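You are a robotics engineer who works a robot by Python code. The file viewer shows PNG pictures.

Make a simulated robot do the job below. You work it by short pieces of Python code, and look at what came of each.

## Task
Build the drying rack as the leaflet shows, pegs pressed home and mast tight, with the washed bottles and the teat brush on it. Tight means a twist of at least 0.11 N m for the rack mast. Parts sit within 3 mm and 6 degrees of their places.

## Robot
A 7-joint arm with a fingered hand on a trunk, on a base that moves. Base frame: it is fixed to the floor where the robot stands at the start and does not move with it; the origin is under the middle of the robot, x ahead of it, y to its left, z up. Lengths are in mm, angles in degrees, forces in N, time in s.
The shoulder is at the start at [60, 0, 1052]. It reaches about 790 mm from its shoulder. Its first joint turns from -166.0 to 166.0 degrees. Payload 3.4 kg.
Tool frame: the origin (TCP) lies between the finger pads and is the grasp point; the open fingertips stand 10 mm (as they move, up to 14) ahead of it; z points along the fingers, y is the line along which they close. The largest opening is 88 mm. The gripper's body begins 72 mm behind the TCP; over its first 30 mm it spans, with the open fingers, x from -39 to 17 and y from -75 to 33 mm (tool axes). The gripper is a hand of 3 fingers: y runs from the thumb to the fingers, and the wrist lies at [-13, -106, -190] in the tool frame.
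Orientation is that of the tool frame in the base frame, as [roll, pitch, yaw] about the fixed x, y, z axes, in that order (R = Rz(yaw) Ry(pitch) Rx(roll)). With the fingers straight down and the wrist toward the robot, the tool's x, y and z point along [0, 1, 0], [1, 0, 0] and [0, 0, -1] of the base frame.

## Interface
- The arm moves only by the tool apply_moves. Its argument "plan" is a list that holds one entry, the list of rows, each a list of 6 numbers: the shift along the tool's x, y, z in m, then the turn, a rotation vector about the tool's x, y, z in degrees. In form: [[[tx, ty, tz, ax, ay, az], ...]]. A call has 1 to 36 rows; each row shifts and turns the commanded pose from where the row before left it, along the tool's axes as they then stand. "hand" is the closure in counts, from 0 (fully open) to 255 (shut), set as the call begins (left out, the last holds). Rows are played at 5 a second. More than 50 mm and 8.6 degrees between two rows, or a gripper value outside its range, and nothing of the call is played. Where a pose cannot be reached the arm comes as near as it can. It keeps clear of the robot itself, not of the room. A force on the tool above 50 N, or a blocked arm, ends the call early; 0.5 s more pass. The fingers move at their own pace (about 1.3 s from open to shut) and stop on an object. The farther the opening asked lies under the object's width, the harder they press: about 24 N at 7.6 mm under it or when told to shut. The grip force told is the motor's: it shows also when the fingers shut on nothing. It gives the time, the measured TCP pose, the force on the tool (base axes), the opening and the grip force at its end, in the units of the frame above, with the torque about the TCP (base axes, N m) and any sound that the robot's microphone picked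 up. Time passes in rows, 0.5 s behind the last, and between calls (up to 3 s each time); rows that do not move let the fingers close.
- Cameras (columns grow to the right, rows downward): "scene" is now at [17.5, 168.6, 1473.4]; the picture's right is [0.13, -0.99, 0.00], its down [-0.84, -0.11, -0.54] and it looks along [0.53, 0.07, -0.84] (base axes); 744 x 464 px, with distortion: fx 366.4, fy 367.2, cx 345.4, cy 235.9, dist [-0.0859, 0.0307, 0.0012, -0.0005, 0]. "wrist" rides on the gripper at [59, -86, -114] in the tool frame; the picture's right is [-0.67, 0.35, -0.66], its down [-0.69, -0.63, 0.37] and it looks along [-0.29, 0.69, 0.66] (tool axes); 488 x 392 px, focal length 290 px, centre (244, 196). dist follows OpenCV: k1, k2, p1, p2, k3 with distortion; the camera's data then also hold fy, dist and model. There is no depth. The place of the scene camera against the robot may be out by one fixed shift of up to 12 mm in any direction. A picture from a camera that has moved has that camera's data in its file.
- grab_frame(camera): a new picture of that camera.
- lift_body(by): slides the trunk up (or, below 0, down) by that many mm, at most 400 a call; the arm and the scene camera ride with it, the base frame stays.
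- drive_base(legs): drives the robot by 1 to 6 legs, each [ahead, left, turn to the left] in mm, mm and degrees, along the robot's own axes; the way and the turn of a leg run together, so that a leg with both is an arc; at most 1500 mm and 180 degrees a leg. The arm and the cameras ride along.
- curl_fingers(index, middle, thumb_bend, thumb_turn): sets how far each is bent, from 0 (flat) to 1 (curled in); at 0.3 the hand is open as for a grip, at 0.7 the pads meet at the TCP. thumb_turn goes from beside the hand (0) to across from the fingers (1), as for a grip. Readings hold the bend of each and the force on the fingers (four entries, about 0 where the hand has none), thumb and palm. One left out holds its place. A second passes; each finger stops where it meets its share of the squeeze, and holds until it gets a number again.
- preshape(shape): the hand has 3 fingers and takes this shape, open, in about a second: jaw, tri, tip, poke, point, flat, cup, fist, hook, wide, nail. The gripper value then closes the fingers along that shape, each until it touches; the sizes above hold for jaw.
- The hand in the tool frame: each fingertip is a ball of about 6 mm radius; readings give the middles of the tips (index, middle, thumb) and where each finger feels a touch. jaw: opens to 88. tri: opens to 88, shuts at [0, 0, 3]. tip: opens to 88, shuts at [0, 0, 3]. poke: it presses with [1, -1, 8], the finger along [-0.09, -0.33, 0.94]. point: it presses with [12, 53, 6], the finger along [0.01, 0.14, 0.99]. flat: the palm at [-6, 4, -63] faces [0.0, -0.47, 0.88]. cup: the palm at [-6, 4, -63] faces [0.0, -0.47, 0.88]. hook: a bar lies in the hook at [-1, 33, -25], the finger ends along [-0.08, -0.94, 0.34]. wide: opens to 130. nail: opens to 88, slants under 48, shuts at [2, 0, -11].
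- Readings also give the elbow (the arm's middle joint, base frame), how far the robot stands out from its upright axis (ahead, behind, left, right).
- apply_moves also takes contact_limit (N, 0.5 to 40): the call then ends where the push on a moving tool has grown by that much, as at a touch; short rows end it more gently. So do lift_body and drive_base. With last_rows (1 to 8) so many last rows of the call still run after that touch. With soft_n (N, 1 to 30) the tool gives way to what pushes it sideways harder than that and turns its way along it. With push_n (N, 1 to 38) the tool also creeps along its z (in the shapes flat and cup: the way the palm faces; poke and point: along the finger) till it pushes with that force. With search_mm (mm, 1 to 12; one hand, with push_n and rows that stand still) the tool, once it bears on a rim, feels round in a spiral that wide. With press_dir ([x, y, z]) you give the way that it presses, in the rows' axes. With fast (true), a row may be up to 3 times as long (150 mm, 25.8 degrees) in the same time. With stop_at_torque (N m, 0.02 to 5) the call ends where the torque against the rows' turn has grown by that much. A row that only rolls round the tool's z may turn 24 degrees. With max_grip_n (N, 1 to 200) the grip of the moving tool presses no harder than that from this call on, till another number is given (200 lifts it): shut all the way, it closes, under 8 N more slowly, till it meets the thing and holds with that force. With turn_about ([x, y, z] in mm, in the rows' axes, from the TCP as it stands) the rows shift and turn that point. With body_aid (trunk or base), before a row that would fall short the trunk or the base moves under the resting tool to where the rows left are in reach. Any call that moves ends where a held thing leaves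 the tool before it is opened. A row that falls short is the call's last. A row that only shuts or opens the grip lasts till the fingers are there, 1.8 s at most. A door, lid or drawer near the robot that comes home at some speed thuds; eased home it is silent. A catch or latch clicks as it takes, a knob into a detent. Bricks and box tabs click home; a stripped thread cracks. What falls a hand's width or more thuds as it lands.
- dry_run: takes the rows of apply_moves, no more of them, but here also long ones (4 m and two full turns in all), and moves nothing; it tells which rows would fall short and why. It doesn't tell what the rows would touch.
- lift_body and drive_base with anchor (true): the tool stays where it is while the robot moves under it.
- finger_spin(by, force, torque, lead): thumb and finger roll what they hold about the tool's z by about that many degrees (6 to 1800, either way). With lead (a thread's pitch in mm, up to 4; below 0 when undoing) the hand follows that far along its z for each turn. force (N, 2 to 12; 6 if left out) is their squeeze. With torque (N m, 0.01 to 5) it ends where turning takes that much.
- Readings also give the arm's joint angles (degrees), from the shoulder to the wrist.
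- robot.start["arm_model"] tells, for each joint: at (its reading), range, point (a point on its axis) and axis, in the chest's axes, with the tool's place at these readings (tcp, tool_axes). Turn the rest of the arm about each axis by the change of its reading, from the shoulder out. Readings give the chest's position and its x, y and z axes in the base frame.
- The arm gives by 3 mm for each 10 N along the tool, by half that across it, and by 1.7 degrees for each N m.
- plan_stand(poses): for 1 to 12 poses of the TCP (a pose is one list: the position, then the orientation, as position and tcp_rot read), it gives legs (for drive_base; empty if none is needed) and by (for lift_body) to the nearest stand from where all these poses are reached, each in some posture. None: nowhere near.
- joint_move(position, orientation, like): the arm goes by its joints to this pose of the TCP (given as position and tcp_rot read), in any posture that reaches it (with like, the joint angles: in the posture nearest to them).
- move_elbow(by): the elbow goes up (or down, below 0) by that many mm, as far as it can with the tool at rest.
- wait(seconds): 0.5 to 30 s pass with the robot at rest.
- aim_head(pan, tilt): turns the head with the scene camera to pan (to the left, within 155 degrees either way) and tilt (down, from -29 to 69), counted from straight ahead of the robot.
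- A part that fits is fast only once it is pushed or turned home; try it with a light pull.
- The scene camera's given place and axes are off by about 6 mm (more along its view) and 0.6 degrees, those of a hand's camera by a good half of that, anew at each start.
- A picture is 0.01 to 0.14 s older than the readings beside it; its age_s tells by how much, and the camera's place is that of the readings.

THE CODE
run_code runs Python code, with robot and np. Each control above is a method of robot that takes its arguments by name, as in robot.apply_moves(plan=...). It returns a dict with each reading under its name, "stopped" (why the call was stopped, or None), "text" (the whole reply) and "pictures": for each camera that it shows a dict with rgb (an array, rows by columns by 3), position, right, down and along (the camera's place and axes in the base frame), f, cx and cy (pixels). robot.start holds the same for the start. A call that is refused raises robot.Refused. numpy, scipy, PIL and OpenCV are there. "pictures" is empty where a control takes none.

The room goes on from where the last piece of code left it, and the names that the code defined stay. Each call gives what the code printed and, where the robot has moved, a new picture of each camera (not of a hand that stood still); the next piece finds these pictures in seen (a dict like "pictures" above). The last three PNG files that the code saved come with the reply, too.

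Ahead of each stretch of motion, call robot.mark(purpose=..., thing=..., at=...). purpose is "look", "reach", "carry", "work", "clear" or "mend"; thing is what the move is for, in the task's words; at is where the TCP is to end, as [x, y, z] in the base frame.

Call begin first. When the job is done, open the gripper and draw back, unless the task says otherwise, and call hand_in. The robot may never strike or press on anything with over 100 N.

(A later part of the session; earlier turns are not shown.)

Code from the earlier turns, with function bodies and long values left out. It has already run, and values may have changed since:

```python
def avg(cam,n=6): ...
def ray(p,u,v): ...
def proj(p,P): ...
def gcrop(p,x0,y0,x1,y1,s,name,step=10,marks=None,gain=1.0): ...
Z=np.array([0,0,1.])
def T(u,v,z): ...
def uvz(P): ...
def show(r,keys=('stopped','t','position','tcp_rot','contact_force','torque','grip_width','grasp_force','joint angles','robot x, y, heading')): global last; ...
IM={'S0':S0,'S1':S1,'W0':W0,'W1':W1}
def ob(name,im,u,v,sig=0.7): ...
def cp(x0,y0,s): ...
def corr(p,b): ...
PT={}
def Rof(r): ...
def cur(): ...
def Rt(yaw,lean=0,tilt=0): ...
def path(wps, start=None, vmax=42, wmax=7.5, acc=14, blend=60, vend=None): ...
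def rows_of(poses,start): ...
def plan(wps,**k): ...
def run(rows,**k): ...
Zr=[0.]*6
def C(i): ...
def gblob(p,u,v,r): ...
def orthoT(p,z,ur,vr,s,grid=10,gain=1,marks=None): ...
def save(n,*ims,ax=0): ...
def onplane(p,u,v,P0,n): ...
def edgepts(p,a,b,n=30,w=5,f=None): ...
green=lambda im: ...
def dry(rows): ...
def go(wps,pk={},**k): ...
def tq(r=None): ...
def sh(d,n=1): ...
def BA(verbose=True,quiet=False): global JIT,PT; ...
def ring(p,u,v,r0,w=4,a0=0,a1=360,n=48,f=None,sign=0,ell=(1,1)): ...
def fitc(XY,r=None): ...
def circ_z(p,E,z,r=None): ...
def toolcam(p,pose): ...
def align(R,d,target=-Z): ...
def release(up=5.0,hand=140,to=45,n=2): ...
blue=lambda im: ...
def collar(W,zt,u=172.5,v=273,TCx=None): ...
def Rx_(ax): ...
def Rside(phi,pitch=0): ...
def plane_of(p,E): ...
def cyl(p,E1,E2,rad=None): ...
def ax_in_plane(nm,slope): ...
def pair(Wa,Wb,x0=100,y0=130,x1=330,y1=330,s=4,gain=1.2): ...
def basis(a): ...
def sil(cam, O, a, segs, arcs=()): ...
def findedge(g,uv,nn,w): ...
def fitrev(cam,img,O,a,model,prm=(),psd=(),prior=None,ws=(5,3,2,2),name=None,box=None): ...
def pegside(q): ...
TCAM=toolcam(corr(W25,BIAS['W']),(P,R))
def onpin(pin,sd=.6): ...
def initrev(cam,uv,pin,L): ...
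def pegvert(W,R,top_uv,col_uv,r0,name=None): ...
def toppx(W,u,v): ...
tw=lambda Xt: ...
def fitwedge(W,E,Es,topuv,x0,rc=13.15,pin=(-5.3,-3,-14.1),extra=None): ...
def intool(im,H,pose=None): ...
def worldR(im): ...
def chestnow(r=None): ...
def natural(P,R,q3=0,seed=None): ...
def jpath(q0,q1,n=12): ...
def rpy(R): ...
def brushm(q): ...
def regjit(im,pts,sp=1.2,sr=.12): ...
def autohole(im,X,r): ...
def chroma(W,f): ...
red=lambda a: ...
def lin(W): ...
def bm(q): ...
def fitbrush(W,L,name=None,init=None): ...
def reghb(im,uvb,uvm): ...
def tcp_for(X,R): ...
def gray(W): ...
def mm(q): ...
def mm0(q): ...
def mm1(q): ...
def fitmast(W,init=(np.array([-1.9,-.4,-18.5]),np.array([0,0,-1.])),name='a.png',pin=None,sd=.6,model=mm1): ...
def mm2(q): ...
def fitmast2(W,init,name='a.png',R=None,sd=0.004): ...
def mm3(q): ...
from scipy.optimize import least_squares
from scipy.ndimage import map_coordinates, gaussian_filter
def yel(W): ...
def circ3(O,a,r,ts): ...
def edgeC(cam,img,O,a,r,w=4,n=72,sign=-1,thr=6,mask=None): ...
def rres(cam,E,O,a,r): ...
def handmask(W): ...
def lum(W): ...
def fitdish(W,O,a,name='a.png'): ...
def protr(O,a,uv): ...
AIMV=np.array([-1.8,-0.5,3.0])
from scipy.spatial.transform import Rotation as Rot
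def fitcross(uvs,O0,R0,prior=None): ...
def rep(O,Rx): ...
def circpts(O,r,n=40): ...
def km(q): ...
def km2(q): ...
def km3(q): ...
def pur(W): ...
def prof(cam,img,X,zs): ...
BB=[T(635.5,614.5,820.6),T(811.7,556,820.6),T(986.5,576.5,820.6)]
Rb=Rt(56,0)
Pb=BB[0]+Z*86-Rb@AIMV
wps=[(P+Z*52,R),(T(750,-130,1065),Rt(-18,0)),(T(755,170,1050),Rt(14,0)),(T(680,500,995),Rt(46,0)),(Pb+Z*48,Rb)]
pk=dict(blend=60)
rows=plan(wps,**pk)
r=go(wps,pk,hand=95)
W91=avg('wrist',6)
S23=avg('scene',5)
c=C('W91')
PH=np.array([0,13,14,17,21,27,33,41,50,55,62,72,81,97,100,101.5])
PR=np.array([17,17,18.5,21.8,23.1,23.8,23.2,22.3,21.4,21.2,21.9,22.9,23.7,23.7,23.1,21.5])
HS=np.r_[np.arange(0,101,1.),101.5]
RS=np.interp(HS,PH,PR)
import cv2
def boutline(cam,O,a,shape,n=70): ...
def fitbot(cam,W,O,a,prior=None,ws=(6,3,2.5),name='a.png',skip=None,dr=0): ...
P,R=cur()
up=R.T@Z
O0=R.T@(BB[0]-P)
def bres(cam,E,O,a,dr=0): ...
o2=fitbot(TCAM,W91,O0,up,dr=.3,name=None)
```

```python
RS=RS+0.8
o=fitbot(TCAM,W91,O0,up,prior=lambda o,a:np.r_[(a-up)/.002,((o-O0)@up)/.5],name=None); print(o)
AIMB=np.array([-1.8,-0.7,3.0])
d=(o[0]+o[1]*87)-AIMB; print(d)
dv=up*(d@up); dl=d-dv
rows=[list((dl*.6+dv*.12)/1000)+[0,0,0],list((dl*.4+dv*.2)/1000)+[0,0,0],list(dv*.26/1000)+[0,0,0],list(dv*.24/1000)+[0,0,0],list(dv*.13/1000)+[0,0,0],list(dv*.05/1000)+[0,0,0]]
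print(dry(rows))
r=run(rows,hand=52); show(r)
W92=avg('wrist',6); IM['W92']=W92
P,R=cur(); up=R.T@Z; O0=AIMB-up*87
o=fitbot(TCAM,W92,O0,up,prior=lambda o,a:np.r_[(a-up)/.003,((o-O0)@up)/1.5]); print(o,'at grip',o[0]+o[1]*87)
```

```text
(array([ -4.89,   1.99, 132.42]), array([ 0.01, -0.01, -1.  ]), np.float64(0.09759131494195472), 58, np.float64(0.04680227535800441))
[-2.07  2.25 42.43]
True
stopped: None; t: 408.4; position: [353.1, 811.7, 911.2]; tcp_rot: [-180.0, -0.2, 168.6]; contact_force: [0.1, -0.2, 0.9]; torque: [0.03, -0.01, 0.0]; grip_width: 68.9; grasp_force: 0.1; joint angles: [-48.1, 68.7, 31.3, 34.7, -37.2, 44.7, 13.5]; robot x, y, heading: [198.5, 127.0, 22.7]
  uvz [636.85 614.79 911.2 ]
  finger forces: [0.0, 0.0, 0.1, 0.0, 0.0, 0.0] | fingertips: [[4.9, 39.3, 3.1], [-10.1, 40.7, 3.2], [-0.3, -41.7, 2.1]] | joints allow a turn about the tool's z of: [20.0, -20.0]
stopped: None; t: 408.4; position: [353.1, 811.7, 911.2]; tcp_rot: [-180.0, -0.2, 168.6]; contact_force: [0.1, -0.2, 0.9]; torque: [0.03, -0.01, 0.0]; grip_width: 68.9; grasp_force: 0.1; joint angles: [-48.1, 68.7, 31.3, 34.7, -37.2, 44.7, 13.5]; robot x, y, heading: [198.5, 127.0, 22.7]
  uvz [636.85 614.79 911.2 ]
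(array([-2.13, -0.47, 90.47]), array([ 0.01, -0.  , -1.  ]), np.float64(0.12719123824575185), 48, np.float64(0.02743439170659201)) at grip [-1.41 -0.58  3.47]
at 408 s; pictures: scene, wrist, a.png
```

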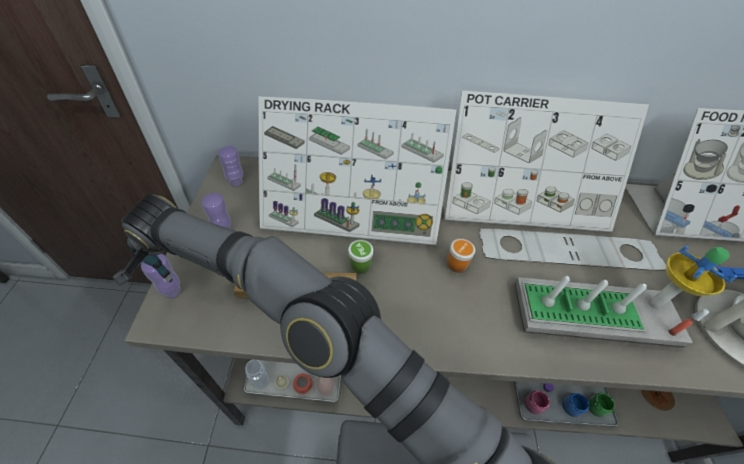

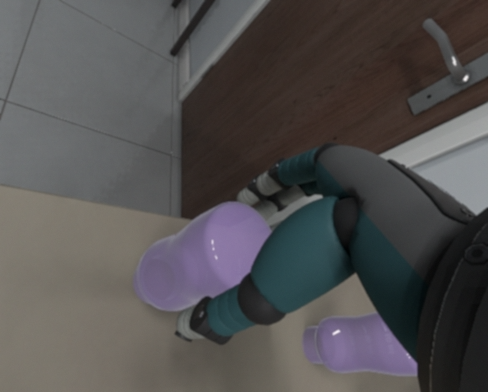

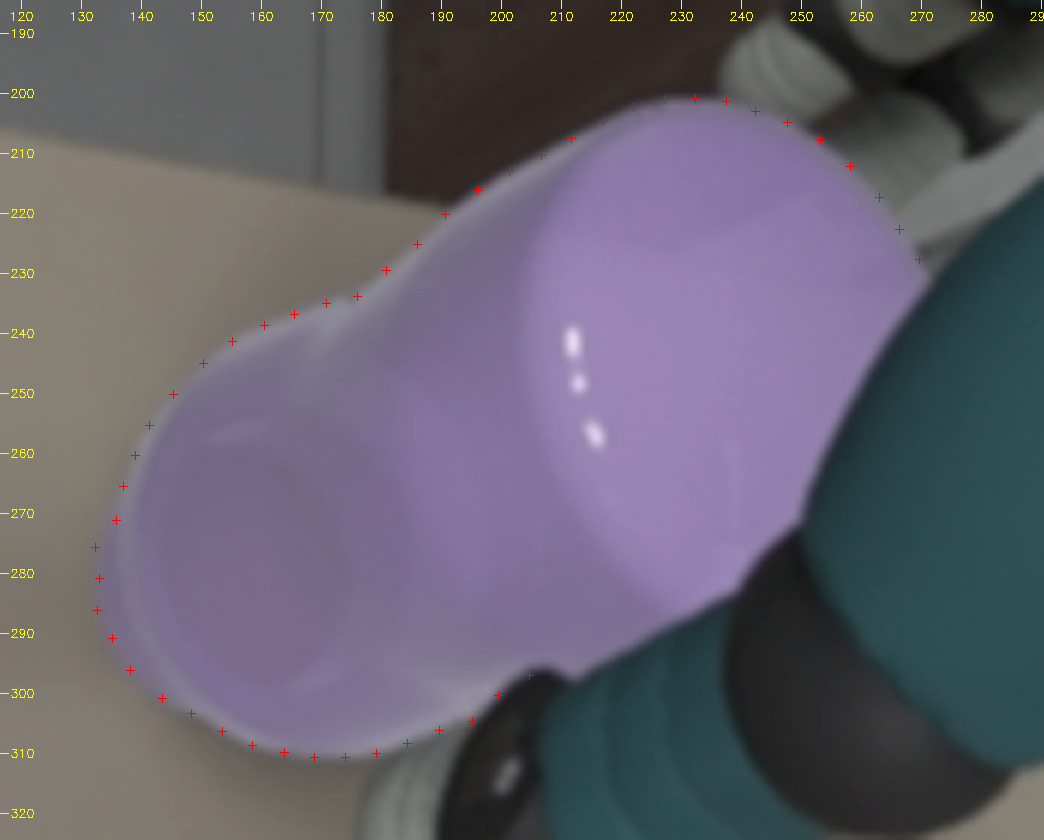

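```python
r=run([Zr]*2,hand=255,max_grip_n=10); show(r)
W93=avg('wrist',6); IM['W93']=W93
o=fitbot(TCAM,W93,o[0],o[1],prior=lambda o,a:np.r_[((o+a*87)-AIMB)/np.array([1.5,1.5,1])]); print(o,'at grip',o[0]+o[1]*87)
Ob,ab=o[0],o[1]
P,R=cur()
Rp=Rt(-4,0); h3=np.r_[PT['h3'][:2],0]
Pp=h3+Z*948-Rp@Ob
wps=[(P+Z*70,R),(T(700,380,1030),Rt(38,0)),(T(730,60,1055),Rt(14,0)),(T(690,-200,1055),Rt(-1,0)),(Pp,Rp)]
pk=dict(vmax=40,acc=8,blend=80)
rows=plan(wps,**pk); print(len(rows),dry(rows))
```

```text
stopped: None; t: 410.3; position: [352.9, 811.7, 911.6]; tcp_rot: [179.9, -0.3, 168.6]; contact_force: [0.1, 0.9, 0.5]; torque: [-0.01, -0.03, 0.02]; grip_width: 39.7; grasp_force: 9.7; joint angles: [-48.2, 68.7, 31.3, 34.6, -37.2, 44.8, 13.4]; robot x, y, heading: [198.5, 127.0, 22.7]
  uvz [636.66 614.86 911.6 ]
  mean force: [0.11, 0.0, 0.01] | finger forces: [5.7, 3.5, 0.0, 0.0, 9.6, 0.0] | fingertips: [[5.3, 25.0, 4.1], [-10.5, 24.7, 3.9], [0.5, -28.0, 2.6]] | touch: [[4.0, 21.8, 3.9], [-9.2, 21.5, 4.1], [0.2, -24.0, 3.2]] | joints allow a turn about the tool's z of: [20.0, -20.0]
stopped: None; t: 410.3; position: [352.9, 811.7, 911.6]; tcp_rot: [179.9, -0.3, 168.6]; contact_force: [0.1, 0.9, 0.5]; torque: [-0.01, -0.03, 0.02]; grip_width: 39.7; grasp_force: 9.7; joint angles: [-48.2, 68.7, 31.3, 34.6, -37.2, 44.8, 13.4]; robot x, y, heading: [198.5, 127.0, 22.7]
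  uvz [636.66 614.86 911.6 ]
(array([-2.96, -1.7 , 90.18]), array([ 0.01, -0.01, -1.  ]), np.float64(0.07293197547820718), 44, np.float64(-0.005471244901780636)) at grip [-1.83 -2.18  3.18]
30 True
at 410 s; pictures: scene, wrist, a.png
```

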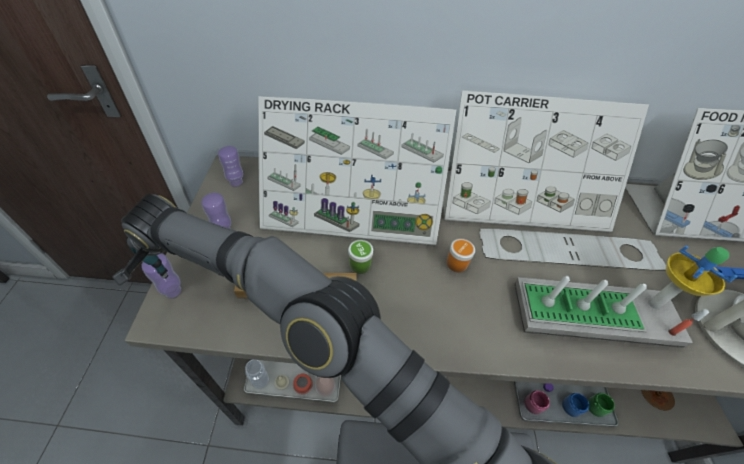

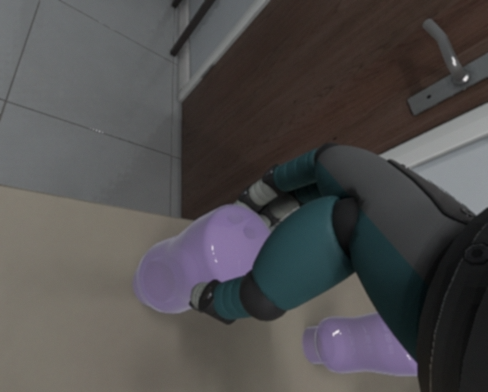

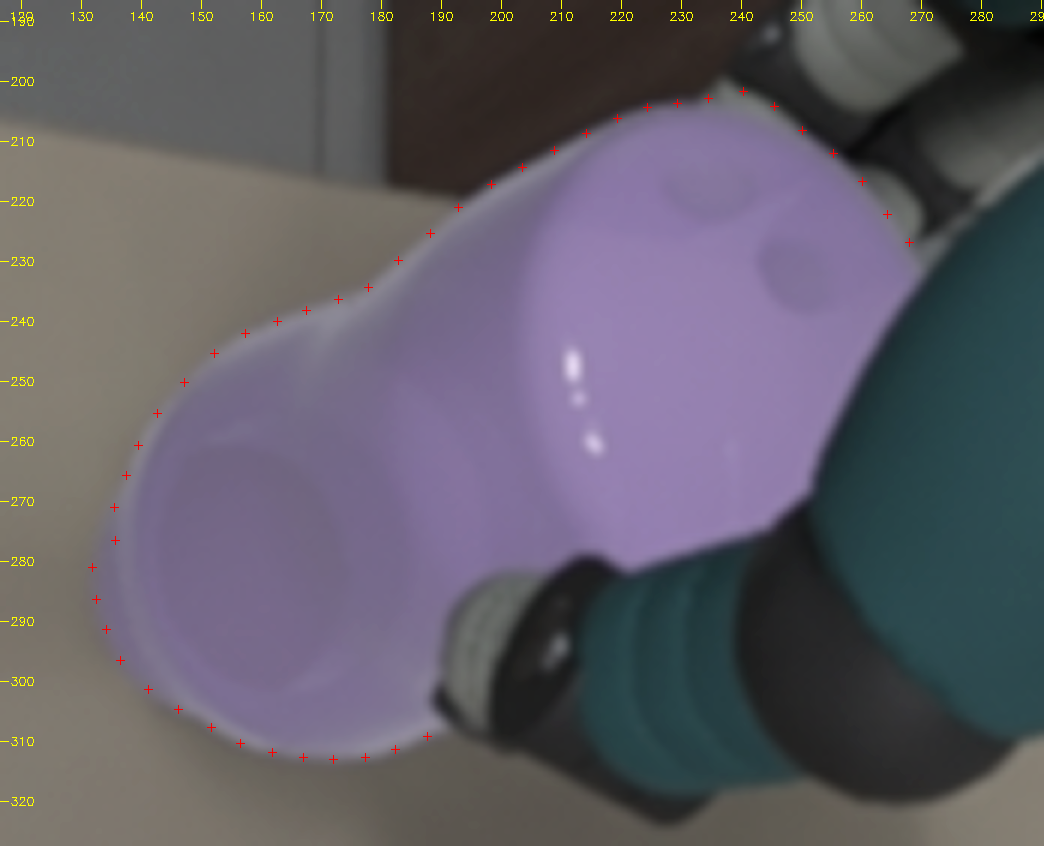

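```python
robot.mark(purpose="carry",thing="washed bottle",at=list(map(float,Pp-Z*100)))
r=go(wps,pk); show(r)
W94=avg('wrist',6); IM['W94']=W94; S24=avg('scene',5); IM['S24']=S24
P,R=cur(); up=R.T@Z
pinb=Ob+ab*87
def botprior(o,a): return np.r_[((o+a*87)-pinb)/np.array([1.,1.,1.])]
sk=lambda q:q[0]>232
o=fitbot(TCAM,W94,Ob,ab,prior=botprior,skip=sk,ws=(8,3,2.5)); print(o,'at grip',o[0]+o[1]*87,'axis',uvz(R@o[1]),'neck',uvz(P+R@o[0]))
gcrop(W94,60,220,220,360,7,'b.png',gain=1.1,marks=[tuple(proj(C('W94'),h3+Z*z)[0]) for z in (848,865,935)])
```

```text
stopped: None; t: 417.5; position: [724.2, -28.1, 1038.4]; tcp_rot: [180.0, 0.1, 108.6]; contact_force: [-0.1, 0.6, -0.1]; torque: [0.01, 0.01, 0.0]; grip_width: 39.5; grasp_force: 9.8; joint angles: [58.2, 22.0, 6.5, 84.3, 31.7, 52.0, -63.6]; robot x, y, heading: [198.5, 127.0, 22.7]
  uvz [ 658.32 -303.1  1038.4 ]
  finger forces: [5.9, 4.4, 0.0, 0.1, 9.9, 0.0] | fingertips: [[4.5, 24.8, 3.6], [-8.6, 24.4, 2.9], [0.5, -28.0, 2.6]] | touch: [[3.6, 21.8, 2.9], [-9.3, 21.1, 2.3], [-1.1, -23.9, 3.8]] | joints allow a turn about the tool's z of: [150.0, -60.0]
stopped: None; t: 417.5; position: [724.2, -28.1, 1038.4]; tcp_rot: [180.0, 0.1, 108.6]; contact_force: [-0.1, 0.6, -0.1]; torque: [0.01, 0.01, 0.0]; grip_width: 39.5; grasp_force: 9.8; joint angles: [58.2, 22.0, 6.5, 84.3, 31.7, 52.0, -63.6]; robot x, y, heading: [198.5, 127.0, 22.7]
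  uvz [ 658.32 -303.1  1038.4 ]
(array([-4.13, -1.12, 90.22]), array([ 0.03, -0.01, -1.  ]), np.float64(0.17141176270752112), 17, np.float64(0.020506381515602357)) at grip [-1.3  -2.33  3.27] axis [-0.01  0.04  1.  ] neck [ 656.91 -307.3   948.19]
at 418 s; pictures: scene, wrist, a.png, b.png
```

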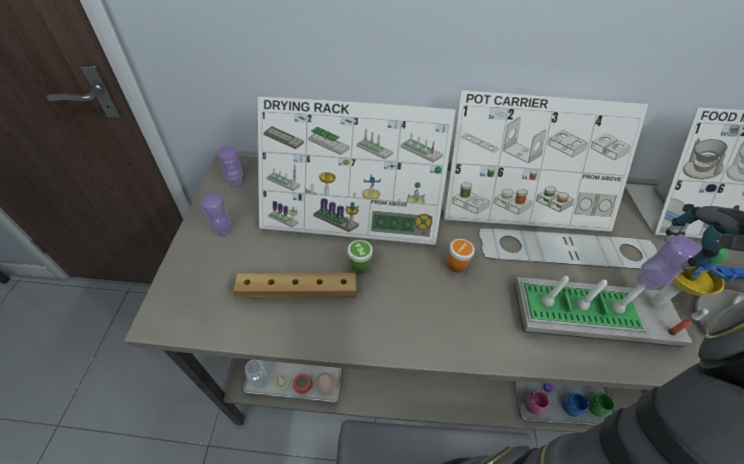

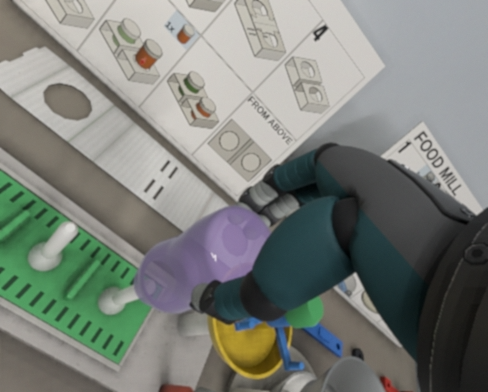

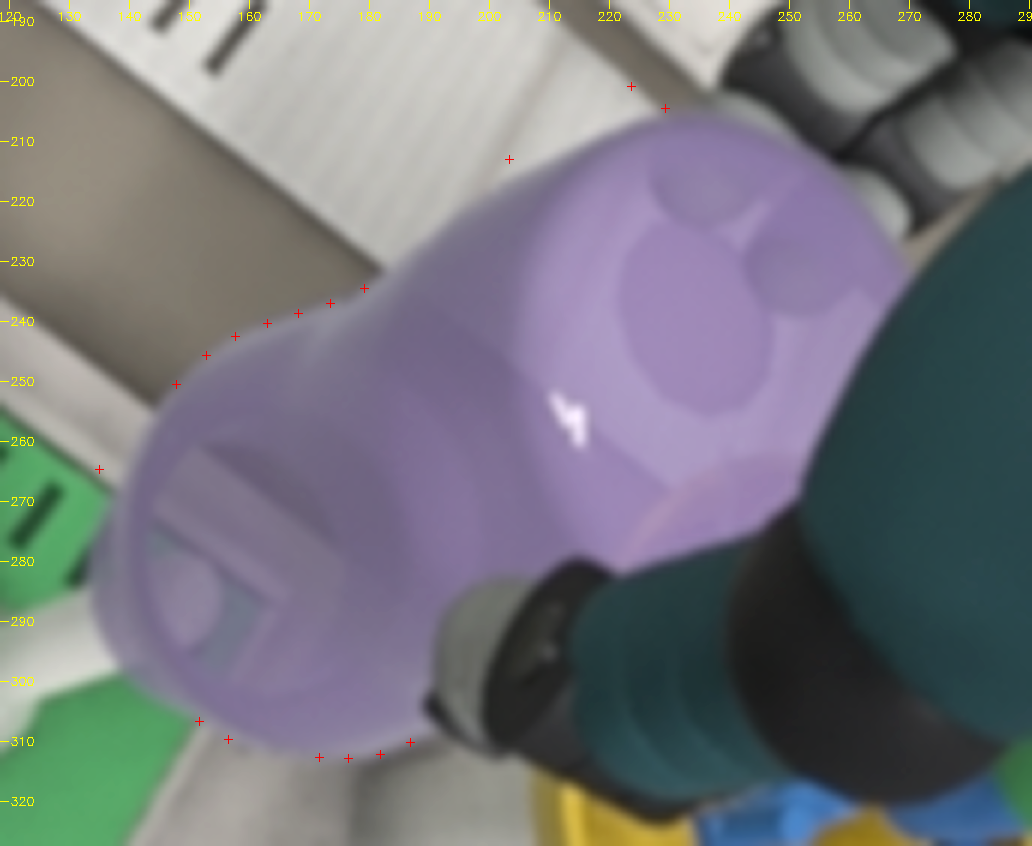

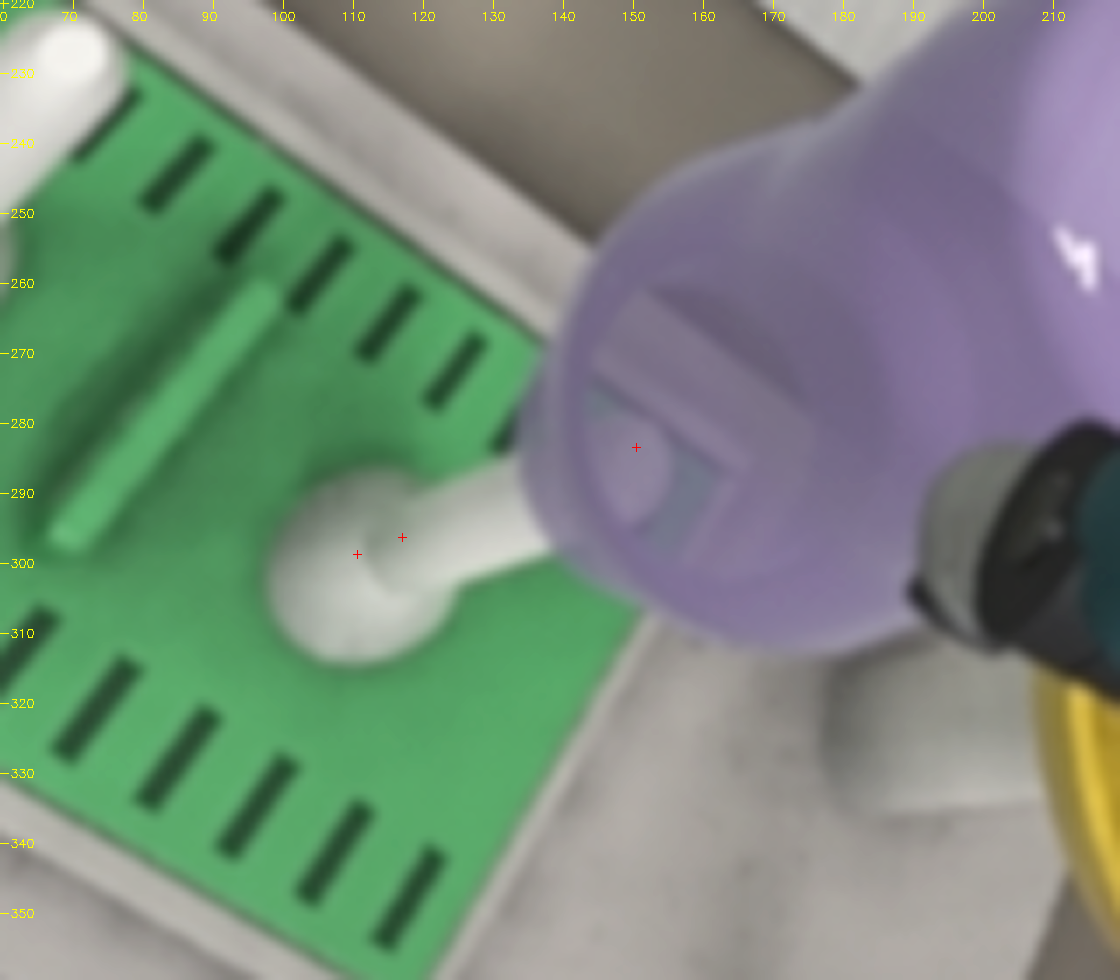

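```python
def fitbot(cam,W,O,a,prior=None,ws=(6,3,2.5),name='a.png',skip=None,dr=0):
    g=W['rgb'].astype(float); bl=(g[...,2]+g[...,0])/2-g[...,1]; e1,e2=basis(a); x=np.zeros(5)
    hand=((g[...,1]>g[...,0]+8)&(g[...,2]>g[...,0]+8)&(g[...,1]<130)&(g[...,2]>g[...,1]-12))
    def pose(x):
        aa=a+e1*x[3]+e2*x[4]; return O+x[:3],aa/np.linalg.norm(aa)
    for w in ws:
        o,aa=pose(x); p,nr=boutline(cam,o,aa,g.shape,90); s=np.arange(-w-2,w+2.01,.25); E=[]
        for q,n_ in zip(p,nr):
            if skip is not None and skip(q): continue
            pts=q+s[:,None]*n_
            if pts.min()<1 or pts[:,0].max()>g.shape[1]-2 or pts[:,1].max()>g.shape[0]-2: continue
            if map_coordinates(hand.astype(float),[pts[:,1],pts[:,0]],order=1).max()>.3: continue
            v=np.array([map_coordinates(g[...,k],[pts[:,1],pts[:,0]],order=3,prefilter=False) for k in range(3)]); b=map_coordinates(bl,[pts[:,1],pts[:,0]],order=1)
            if b[:4].mean()<8 or b[-4:].mean()>7: continue
            gg=np.linalg.norm(np.gradient(v,.25,axis=1),axis=0)
            k=8+gg[8:-8].argmax()
            if gg[k]<7 or k in (8,len(s)-9): continue
            kk=slice(k-4,k+5); wv=np.clip(gg[kk]-gg[k]*.5,0,None); E.append(q+n_*(s[kk]*wv).sum()/wv.sum())
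        E=np.array(E)
        def res(x):
            o,aa=pose(x); r_=bres(cam,E,o,aa,dr)/.3
            return np.r_[r_,prior(o,aa)] if prior else r_
        f=least_squares(res,x,loss='soft_l1',x_scale=[1,1,1,.01,.01]); x=f.x
    o,aa=pose(x)
    if name:
        p,_=boutline(cam,o,aa,g.shape); lo=np.maximum(p.min(0)-15,0).astype(int); hi=np.minimum(p.max(0)+15,[g.shape[1],g.shape[0]]).astype(int)
        gcrop(W,lo[0],lo[1],hi[0],hi[1],6,name,gain=1.1,marks=[tuple(q) for q in E])
    return o,aa,np.median(abs(bres(cam,E,o,aa,dr))),len(E),np.median(bres(cam,E,o,aa,dr))
for W in (W92,W93):
    o=fitbot(TCAM,W,Ob,ab,prior=lambda o,a:[(o[2]-90.3)/.5],skip=sk,name=None); print(o,'at grip',o[0]+o[1]*87)
o=fitbot(TCAM,W94,Ob,ab,prior=lambda o,a:[(o[2]-90.3)/.5],skip=sk); print(o,'at grip',o[0]+o[1]*87,'axis',uvz(R@o[1]),'neck',uvz(P+R@o[0]))
def collar(W,P,R,h,name='b.png'):
    up=R.T@Z; g=W['rgb'].astype(float); im=-(g[...,1]-(g[...,0]+g[...,2])/2)
    O=R.T@(np.r_[h[:2],849]-P); r_=13
    for w in (5,2.5):
        E=edgeC(TCAM,im,O,up,r_,w=w,n=48,thr=5)
        c=proj(TCAM,O)[0]; ax=proj(TCAM,O+up*30)[0]-c; ax/=np.linalg.norm(ax); e=(E-c)/np.linalg.norm(E-c,axis=1)[:,None]; E=E[e@ax<0.25]
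        e1,e2=basis(up); f=least_squares(lambda x:rres(TCAM,E,O+e1*x[0]+e2*x[1],up,x[2]),[0,0,r_],loss='soft_l1',f_scale=.2); O=O+e1*f.x[0]+e2*f.x[1]; r_=f.x[2]
    if name: gcrop(W,int(c[0])-30,int(c[1])-30,int(c[0])+30,int(c[1])+30,12,name,marks=[tuple(q) for q in E])
    return O,r_,len(E)
Oc=collar(W94,P,R,h3); print(Oc,uvz(P+R@Oc[0]))
print('peg top',uvz(P+R@onplane(TCAM,149.3,285.5,up*(934-P[2]),up)))
```

```text
(array([-2.33, -0.39, 90.28]), array([ 0.02, -0.01, -1.  ]), np.float64(0.12879291895142586), 48, np.float64(0.01612737492242644)) at grip [-0.98 -1.27  3.3 ]
(array([-3.03, -1.51, 90.39]), array([ 0.02, -0.01, -1.  ]), np.float64(0.08500567939561066), 43, np.float64(-0.009527841111825808)) at grip [-1.67 -2.71  3.41]
(array([-3.41, -0.89, 90.41]), array([ 0.  , -0.01, -1.  ]), np.float64(0.2571544786963713), 38, np.float64(0.05880431557145904)) at grip [-3.25 -1.81  3.41] axis [-0.01  0.    1.  ] neck [ 657.19 -306.6   948.  ]
(array([ -5.31,  -1.38, 189.41]), np.float64(12.824005377581047), 28) [ 656.56 -308.64  849.  ]
peg top [ 656.26 -307.32  934.  ]
at 418 s; pictures: a.png, b.png
```

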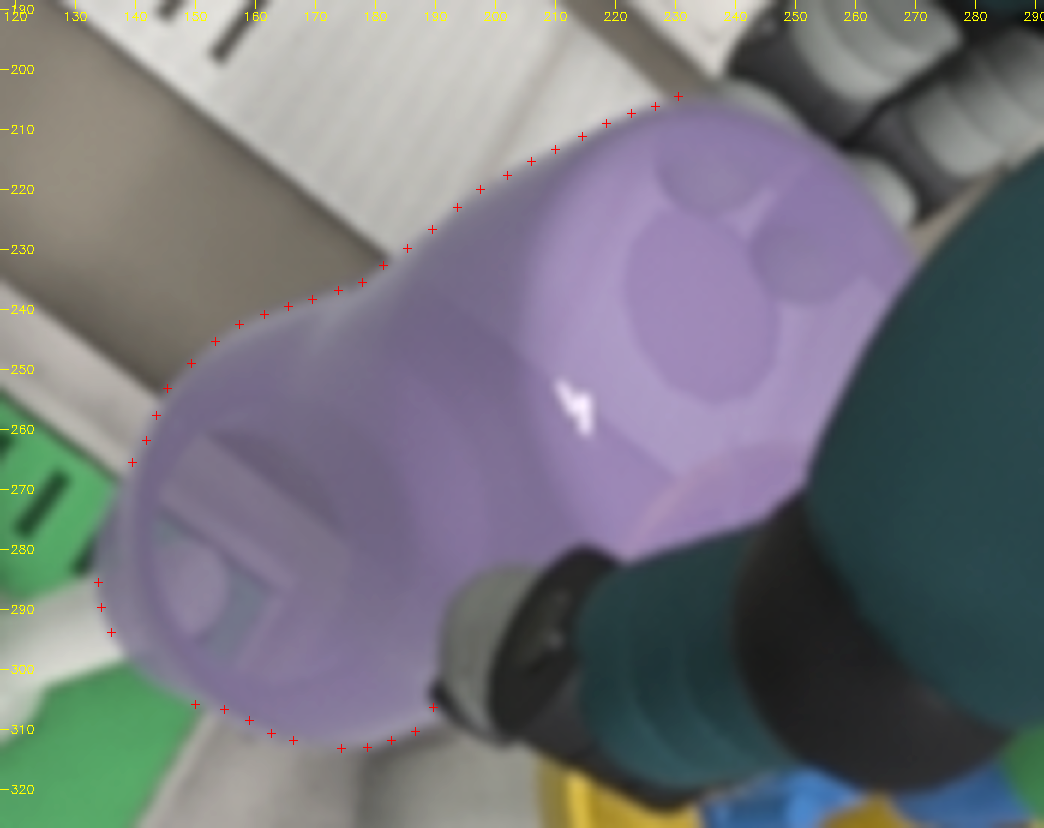

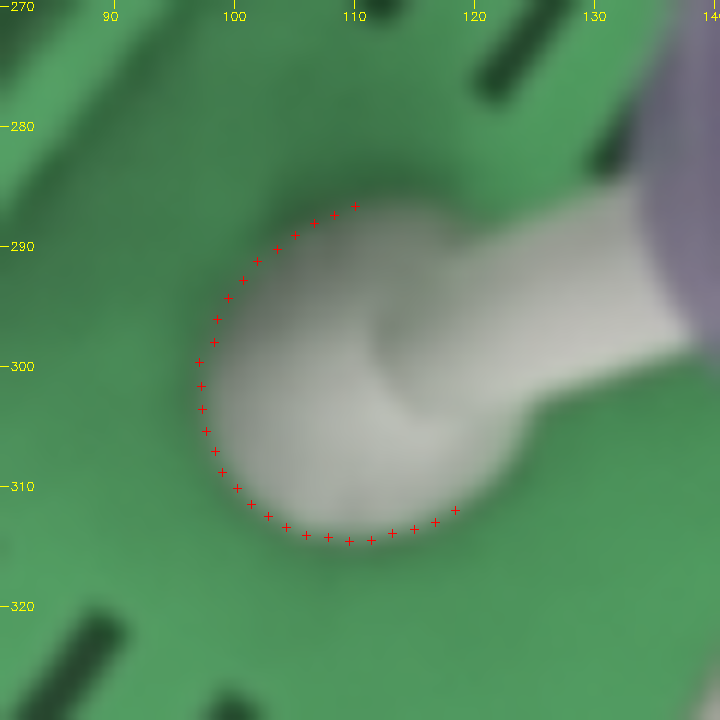

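```python
r=run(sh(T(-.8,-.8,-8))+sh(-Z*16)+sh(-Z*40,2)+sh(-Z*12)+sh(-Z*6))
r=run(sh(-Z*24,6),contact_limit=2.5); show(r)
W95=avg('wrist',6); IM['W95']=W95; S25=avg('scene',5); IM['S25']=S25
P,R=cur(); up=R.T@Z
o=fitbot(TCAM,W95,o[0],o[1],prior=lambda o,a:[(o[2]-90.3)/.5],skip=sk); print(o,'at grip',o[0]+o[1]*87,'axis',uvz(R@o[1]),'neck',uvz(P+R@o[0]))
gcrop(S25,560,240,720,340,7,'b.png',gain=1.2)
```

```text
stopped: None; t: 419.2; position: [723.9, -29.2, 956.7]; tcp_rot: [180.0, 0.0, 108.6]; contact_force: [0.8, 0.2, -0.3]; torque: [0.02, -0.02, -0.01]; grip_width: 39.3; grasp_force: 9.9; joint angles: [60.3, 27.4, 8.7, 92.4, 37.0, 40.8, -73.6]; robot x, y, heading: [198.5, 127.0, 22.7]
  uvz [ 657.62 -304.    956.7 ]
  finger forces: [5.9, 4.1, 0.0, 0.1, 9.4, 0.1] | fingertips: [[5.2, 23.7, 2.5], [-8.6, 24.4, 2.9], [2.1, -28.7, 3.6]] | touch: [[3.8, 21.9, 2.3], [-8.7, 20.7, 2.9], [0.0, -25.1, 2.9]] | joints allow a turn about the tool's z of: [160.0, -70.0]
stopped: stopped in row 6: the force on the tool changed by as much as was asked; the commanded pose now lies on the row's line, as far along as the tool got; t: 420.8; position: [723.1, -28.9, 943.3]; tcp_rot: [179.9, 0.1, 108.4]; contact_force: [-0.1, 0.4, 0.5]; torque: [0.0, -0.01, -0.03]; grip_width: 39.3; grasp_force: 10.6; joint angles: [60.7, 28.6, 9.2, 93.2, 37.9, 39.1, -75.3]; robot x, y, heading: [198.5, 127.0, 22.7]
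  uvz [ 657.   -303.42  943.3 ]
  finger forces: [6.4, 3.8, 0.0, 0.0, 9.8, 0.1] | fingertips: [[5.2, 23.7, 2.5], [-10.1, 25.4, 2.5], [0.4, -28.1, 2.3]] | touch: [[3.2, 23.1, 3.0], [-9.6, 20.9, 3.8], [0.2, -24.3, 2.8]] | joints allow a turn about the tool's z of: [160.0, -70.0] | stopped in row 6: the force on the tool changed by as much as was asked; the commanded pose now lies on the row's line, as far along as the tool got
stopped: stopped in row 6: the force on the tool changed by as much as was asked; the commanded pose now lies on the row's line, as far along as the tool got; t: 420.8; position: [723.1, -28.9, 943.3]; tcp_rot: [179.9, 0.1, 108.4]; contact_force: [-0.1, 0.4, 0.5]; torque: [0.0, -0.01, -0.03]; grip_width: 39.3; grasp_force: 10.6; joint angles: [60.7, 28.6, 9.2, 93.2, 37.9, 39.1, -75.3]; robot x, y, heading: [198.5, 127.0, 22.7]
  uvz [ 657.   -303.42  943.3 ]
(array([-2.9 , -1.07, 90.16]), array([ 0.01, -0.03, -1.  ]), np.float64(0.07830324989743609), 20, np.float64(0.037834257847439545)) at grip [-1.96 -3.78  3.21] axis [-0.03  0.01  1.  ] neck [ 655.86 -306.4   853.14]
at 421 s; pictures: scene, wrist, a.png, b.png
```

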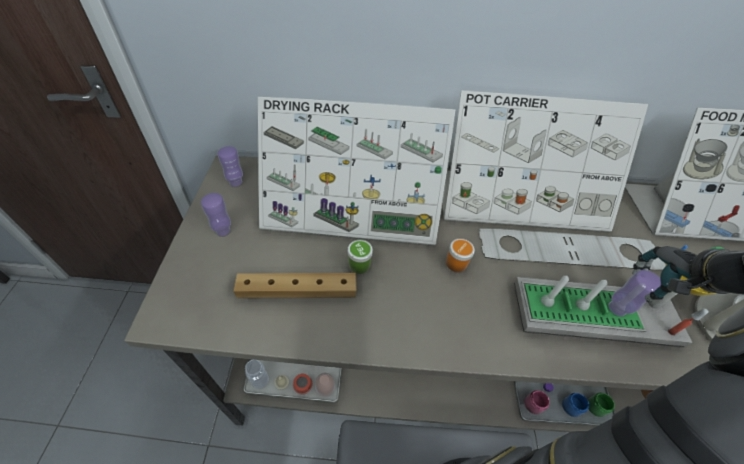

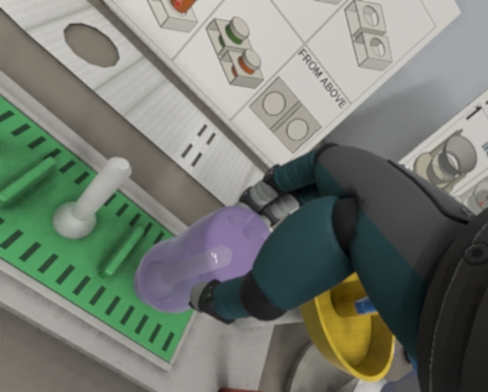

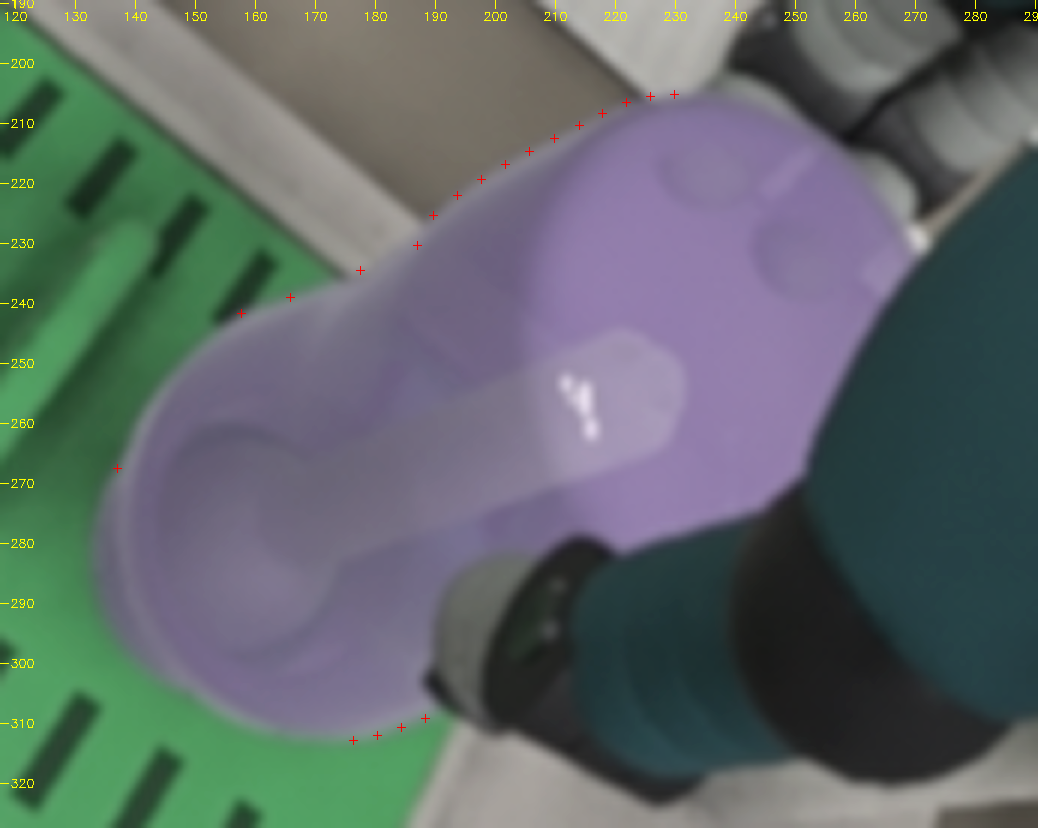

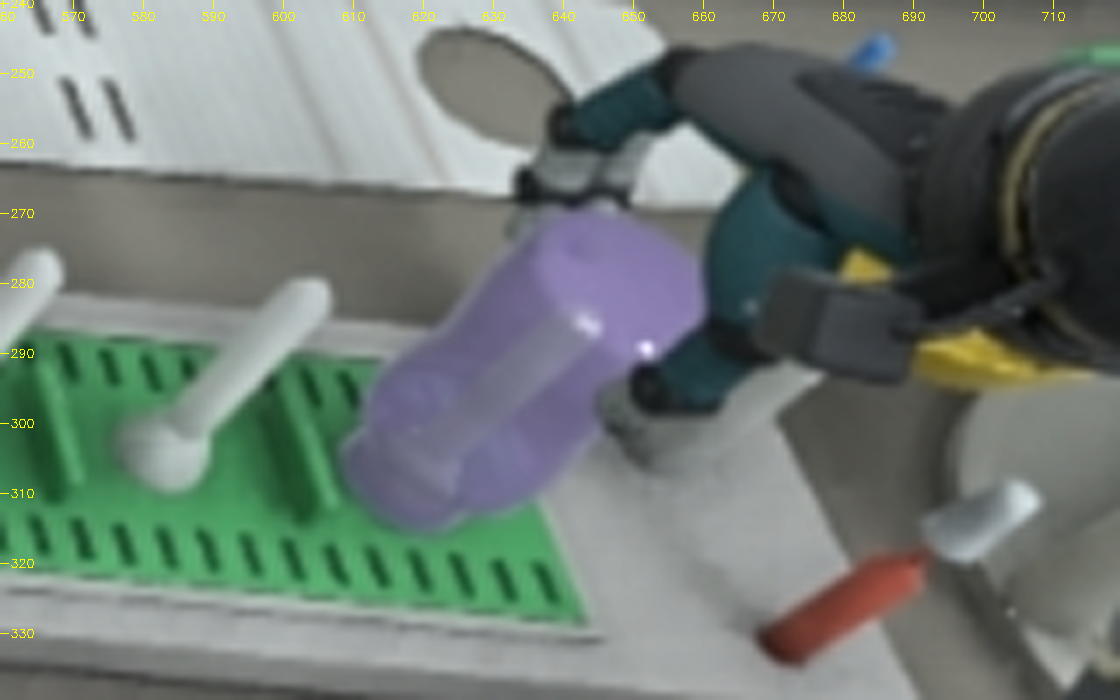

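```python
g=W95['rgb'].astype(float); l=g[...,1]
en=np.clip((l-85)*4.5,0,255)
Ob,ab=o[0],o[1]
mk=[tuple(proj(TCAM,Ob+ab*h)[0]) for h in (0,13,40,82)]
gcrop(dict(W95,rgb=np.dstack([en]*3).astype(np.uint8)),125,225,245,320,10,'a.png',step=5,marks=mk)
Xp=onplane(TCAM,223,254,up*(935-P[2]),up); print('peg top in tool',Xp,'bottle axis there',Ob+ab*((Xp-Ob)@ab))
h2=np.r_[PT['h2'][:2],0]
Oc=collar(W95,P,R,h2); print(Oc,uvz(P+R@Oc[0]))
Oc2=collar(W94,*[np.array([724.2,-28.1,1038.4]),Rot.from_euler('xyz',[180,.1,108.6],degrees=True).as_matrix()],h2,None); print(Oc2,uvz(np.array([724.2,-28.1,1038.4])+Rot.from_euler('xyz',[180,.1,108.6],degrees=True).as_matrix()@Oc2[0]))
gcrop(W95,20,140,160,290,7,'c.png',gain=1.15)
```

```text
peg top in tool [-1.87 -1.59  8.3 ] bottle axis there [-2.01 -3.62  8.36]
(array([68.07, -1.95, 94.18]), np.float64(12.876117782388143), 28) [ 660.07 -235.56  849.  ]
(array([ 66.72,  -3.76, 189.28]), np.float64(12.952434930906414), 27) [ 659.08 -236.6   849.  ]
at 421 s; pictures: a.png, b.png, c.png
```

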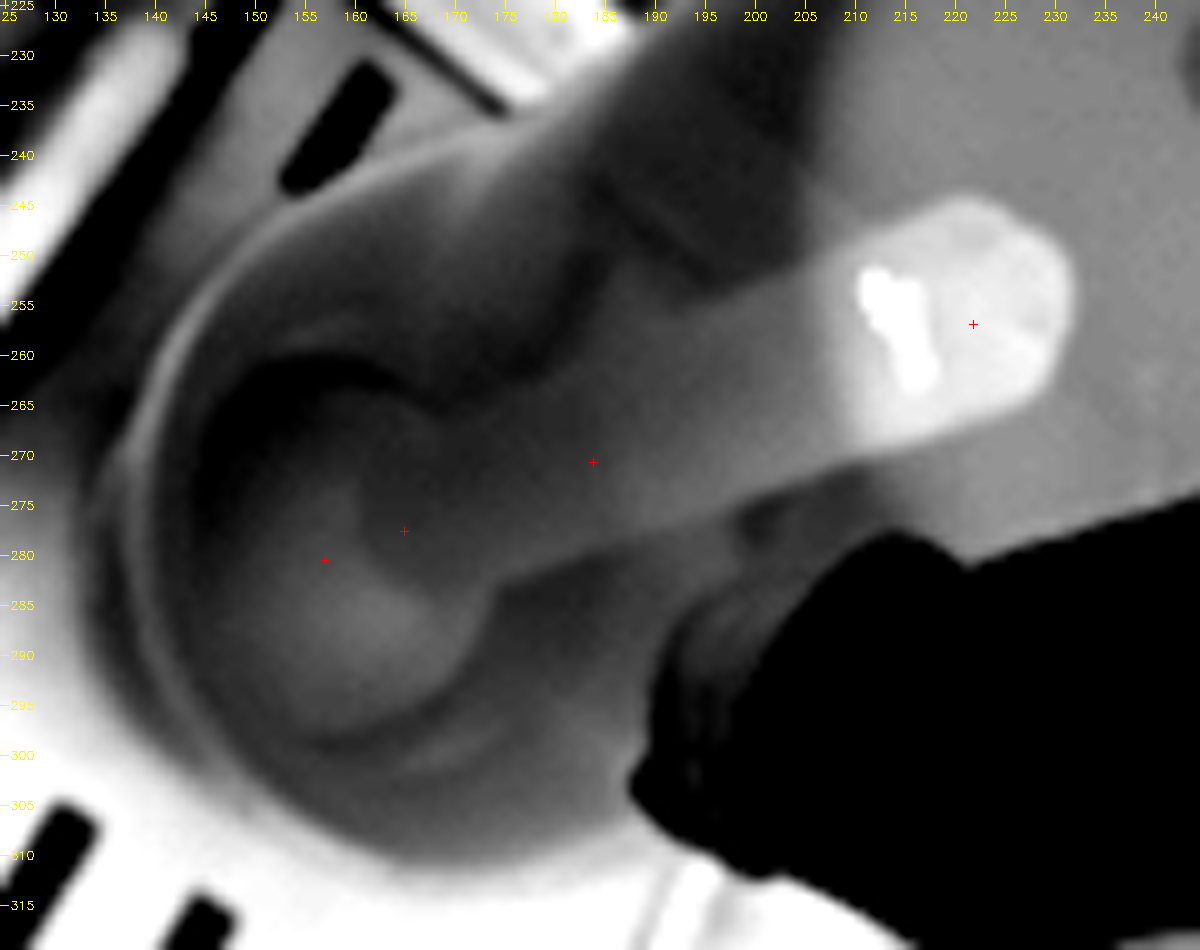

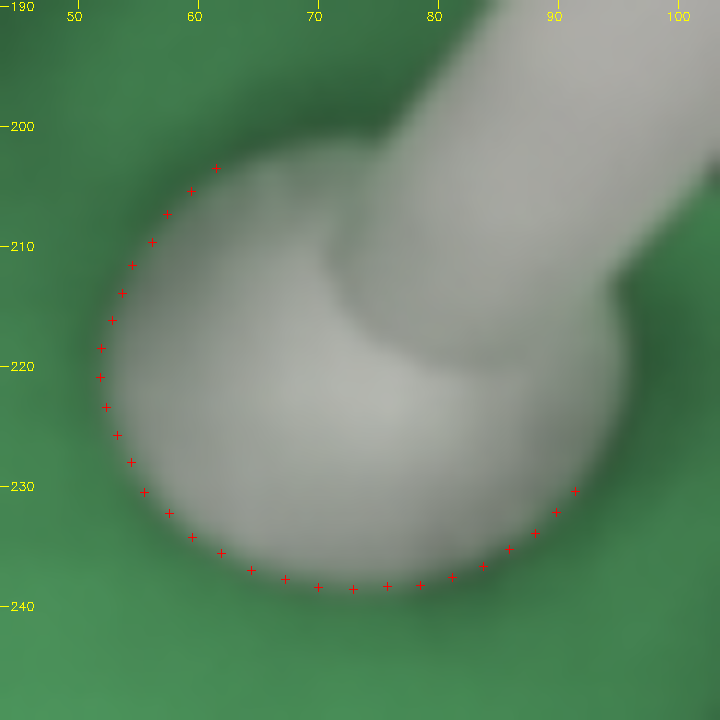

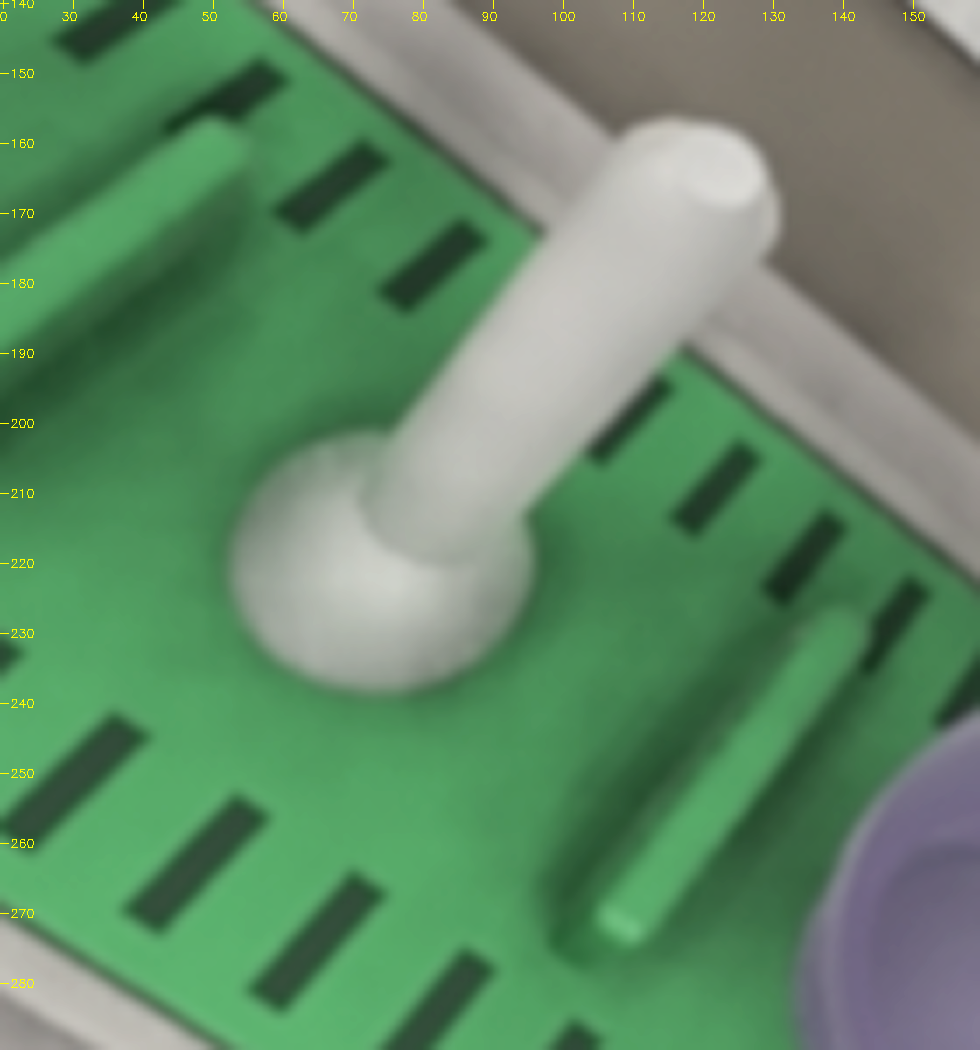

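```python
r=run(sh(T(1.3,-1.1,0))+sh(-Z*7.5,5),contact_limit=3); show(r)
W96=avg('wrist',6); IM['W96']=W96; S26=avg('scene',5); IM['S26']=S26
P,R=cur(); up=R.T@Z
def sk2(q): return q[0]>232
_fb=fitbot
o=fitbot(TCAM,W96,Ob,ab,prior=lambda o,a:[(o[2]-90.3)/.5],skip=sk); print(o,'at grip',o[0]+o[1]*87,'axis',uvz(R@o[1]),'neck',uvz(P+R@o[0]))
Oc=collar(W96,P,R,h2,None); print(Oc,uvz(P+R@Oc[0])+[-2.52,-72.04,0])
pair(W95,W96,100,200,260,340,5)
```

```text
stopped: stopped in row 4: the force on the tool changed by as much as was asked; the commanded pose now lies on the row's line, as far along as the tool got; t: 422.2; position: [724.8, -30.9, 942.6]; tcp_rot: [180.0, 0.1, 108.4]; contact_force: [0.8, -0.5, 1.1]; torque: [-0.01, 0.01, 0.01]; grip_width: 39.3; grasp_force: 10.1; joint angles: [60.5, 29.0, 9.1, 92.7, 37.7, 39.2, -75.0]; robot x, y, heading: [198.5, 127.0, 22.7]
  uvz [ 657.8  -305.92  942.6 ]
  finger forces: [6.3, 3.7, 0.1, 0.0, 9.9, 0.0] | fingertips: [[5.2, 23.7, 2.5], [-10.1, 25.4, 2.5], [0.4, -28.1, 2.3]] | touch: [[3.7, 22.4, 2.9], [-9.5, 21.1, 2.8], [0.0, -24.1, 3.3]] | joints allow a turn about the tool's z of: [160.0, -70.0] | stopped in row 4: the force on the tool changed by as much as was asked; the commanded pose now lies on the row's line, as far along as the tool got
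stopped: stopped in row 4: the force on the tool changed by as much as was asked; the commanded pose now lies on the row's line, as far along as the tool got; t: 422.2; position: [724.8, -30.9, 942.6]; tcp_rot: [180.0, 0.1, 108.4]; contact_force: [0.8, -0.5, 1.1]; torque: [-0.01, 0.01, 0.01]; grip_width: 39.3; grasp_force: 10.1; joint angles: [60.5, 29.0, 9.1, 92.7, 37.7, 39.2, -75.0]; robot x, y, heading: [198.5, 127.0, 22.7]
  uvz [ 657.8  -305.92  942.6 ]
(array([-2.92, -1.36, 89.66]), array([ 0.01, -0.03, -1.  ]), np.float64(0.0976590215244908), 28, np.float64(0.044013294268424374)) at grip [-2.02 -3.76  2.7 ] axis [-0.03  0.01  1.  ] neck [ 656.23 -308.89  852.94]
(array([68.66, -3.98, 93.48]), np.float64(12.751697309805449), 28) [ 656.21 -309.35  849.  ]
at 422 s; pictures: scene, wrist, a.png
```

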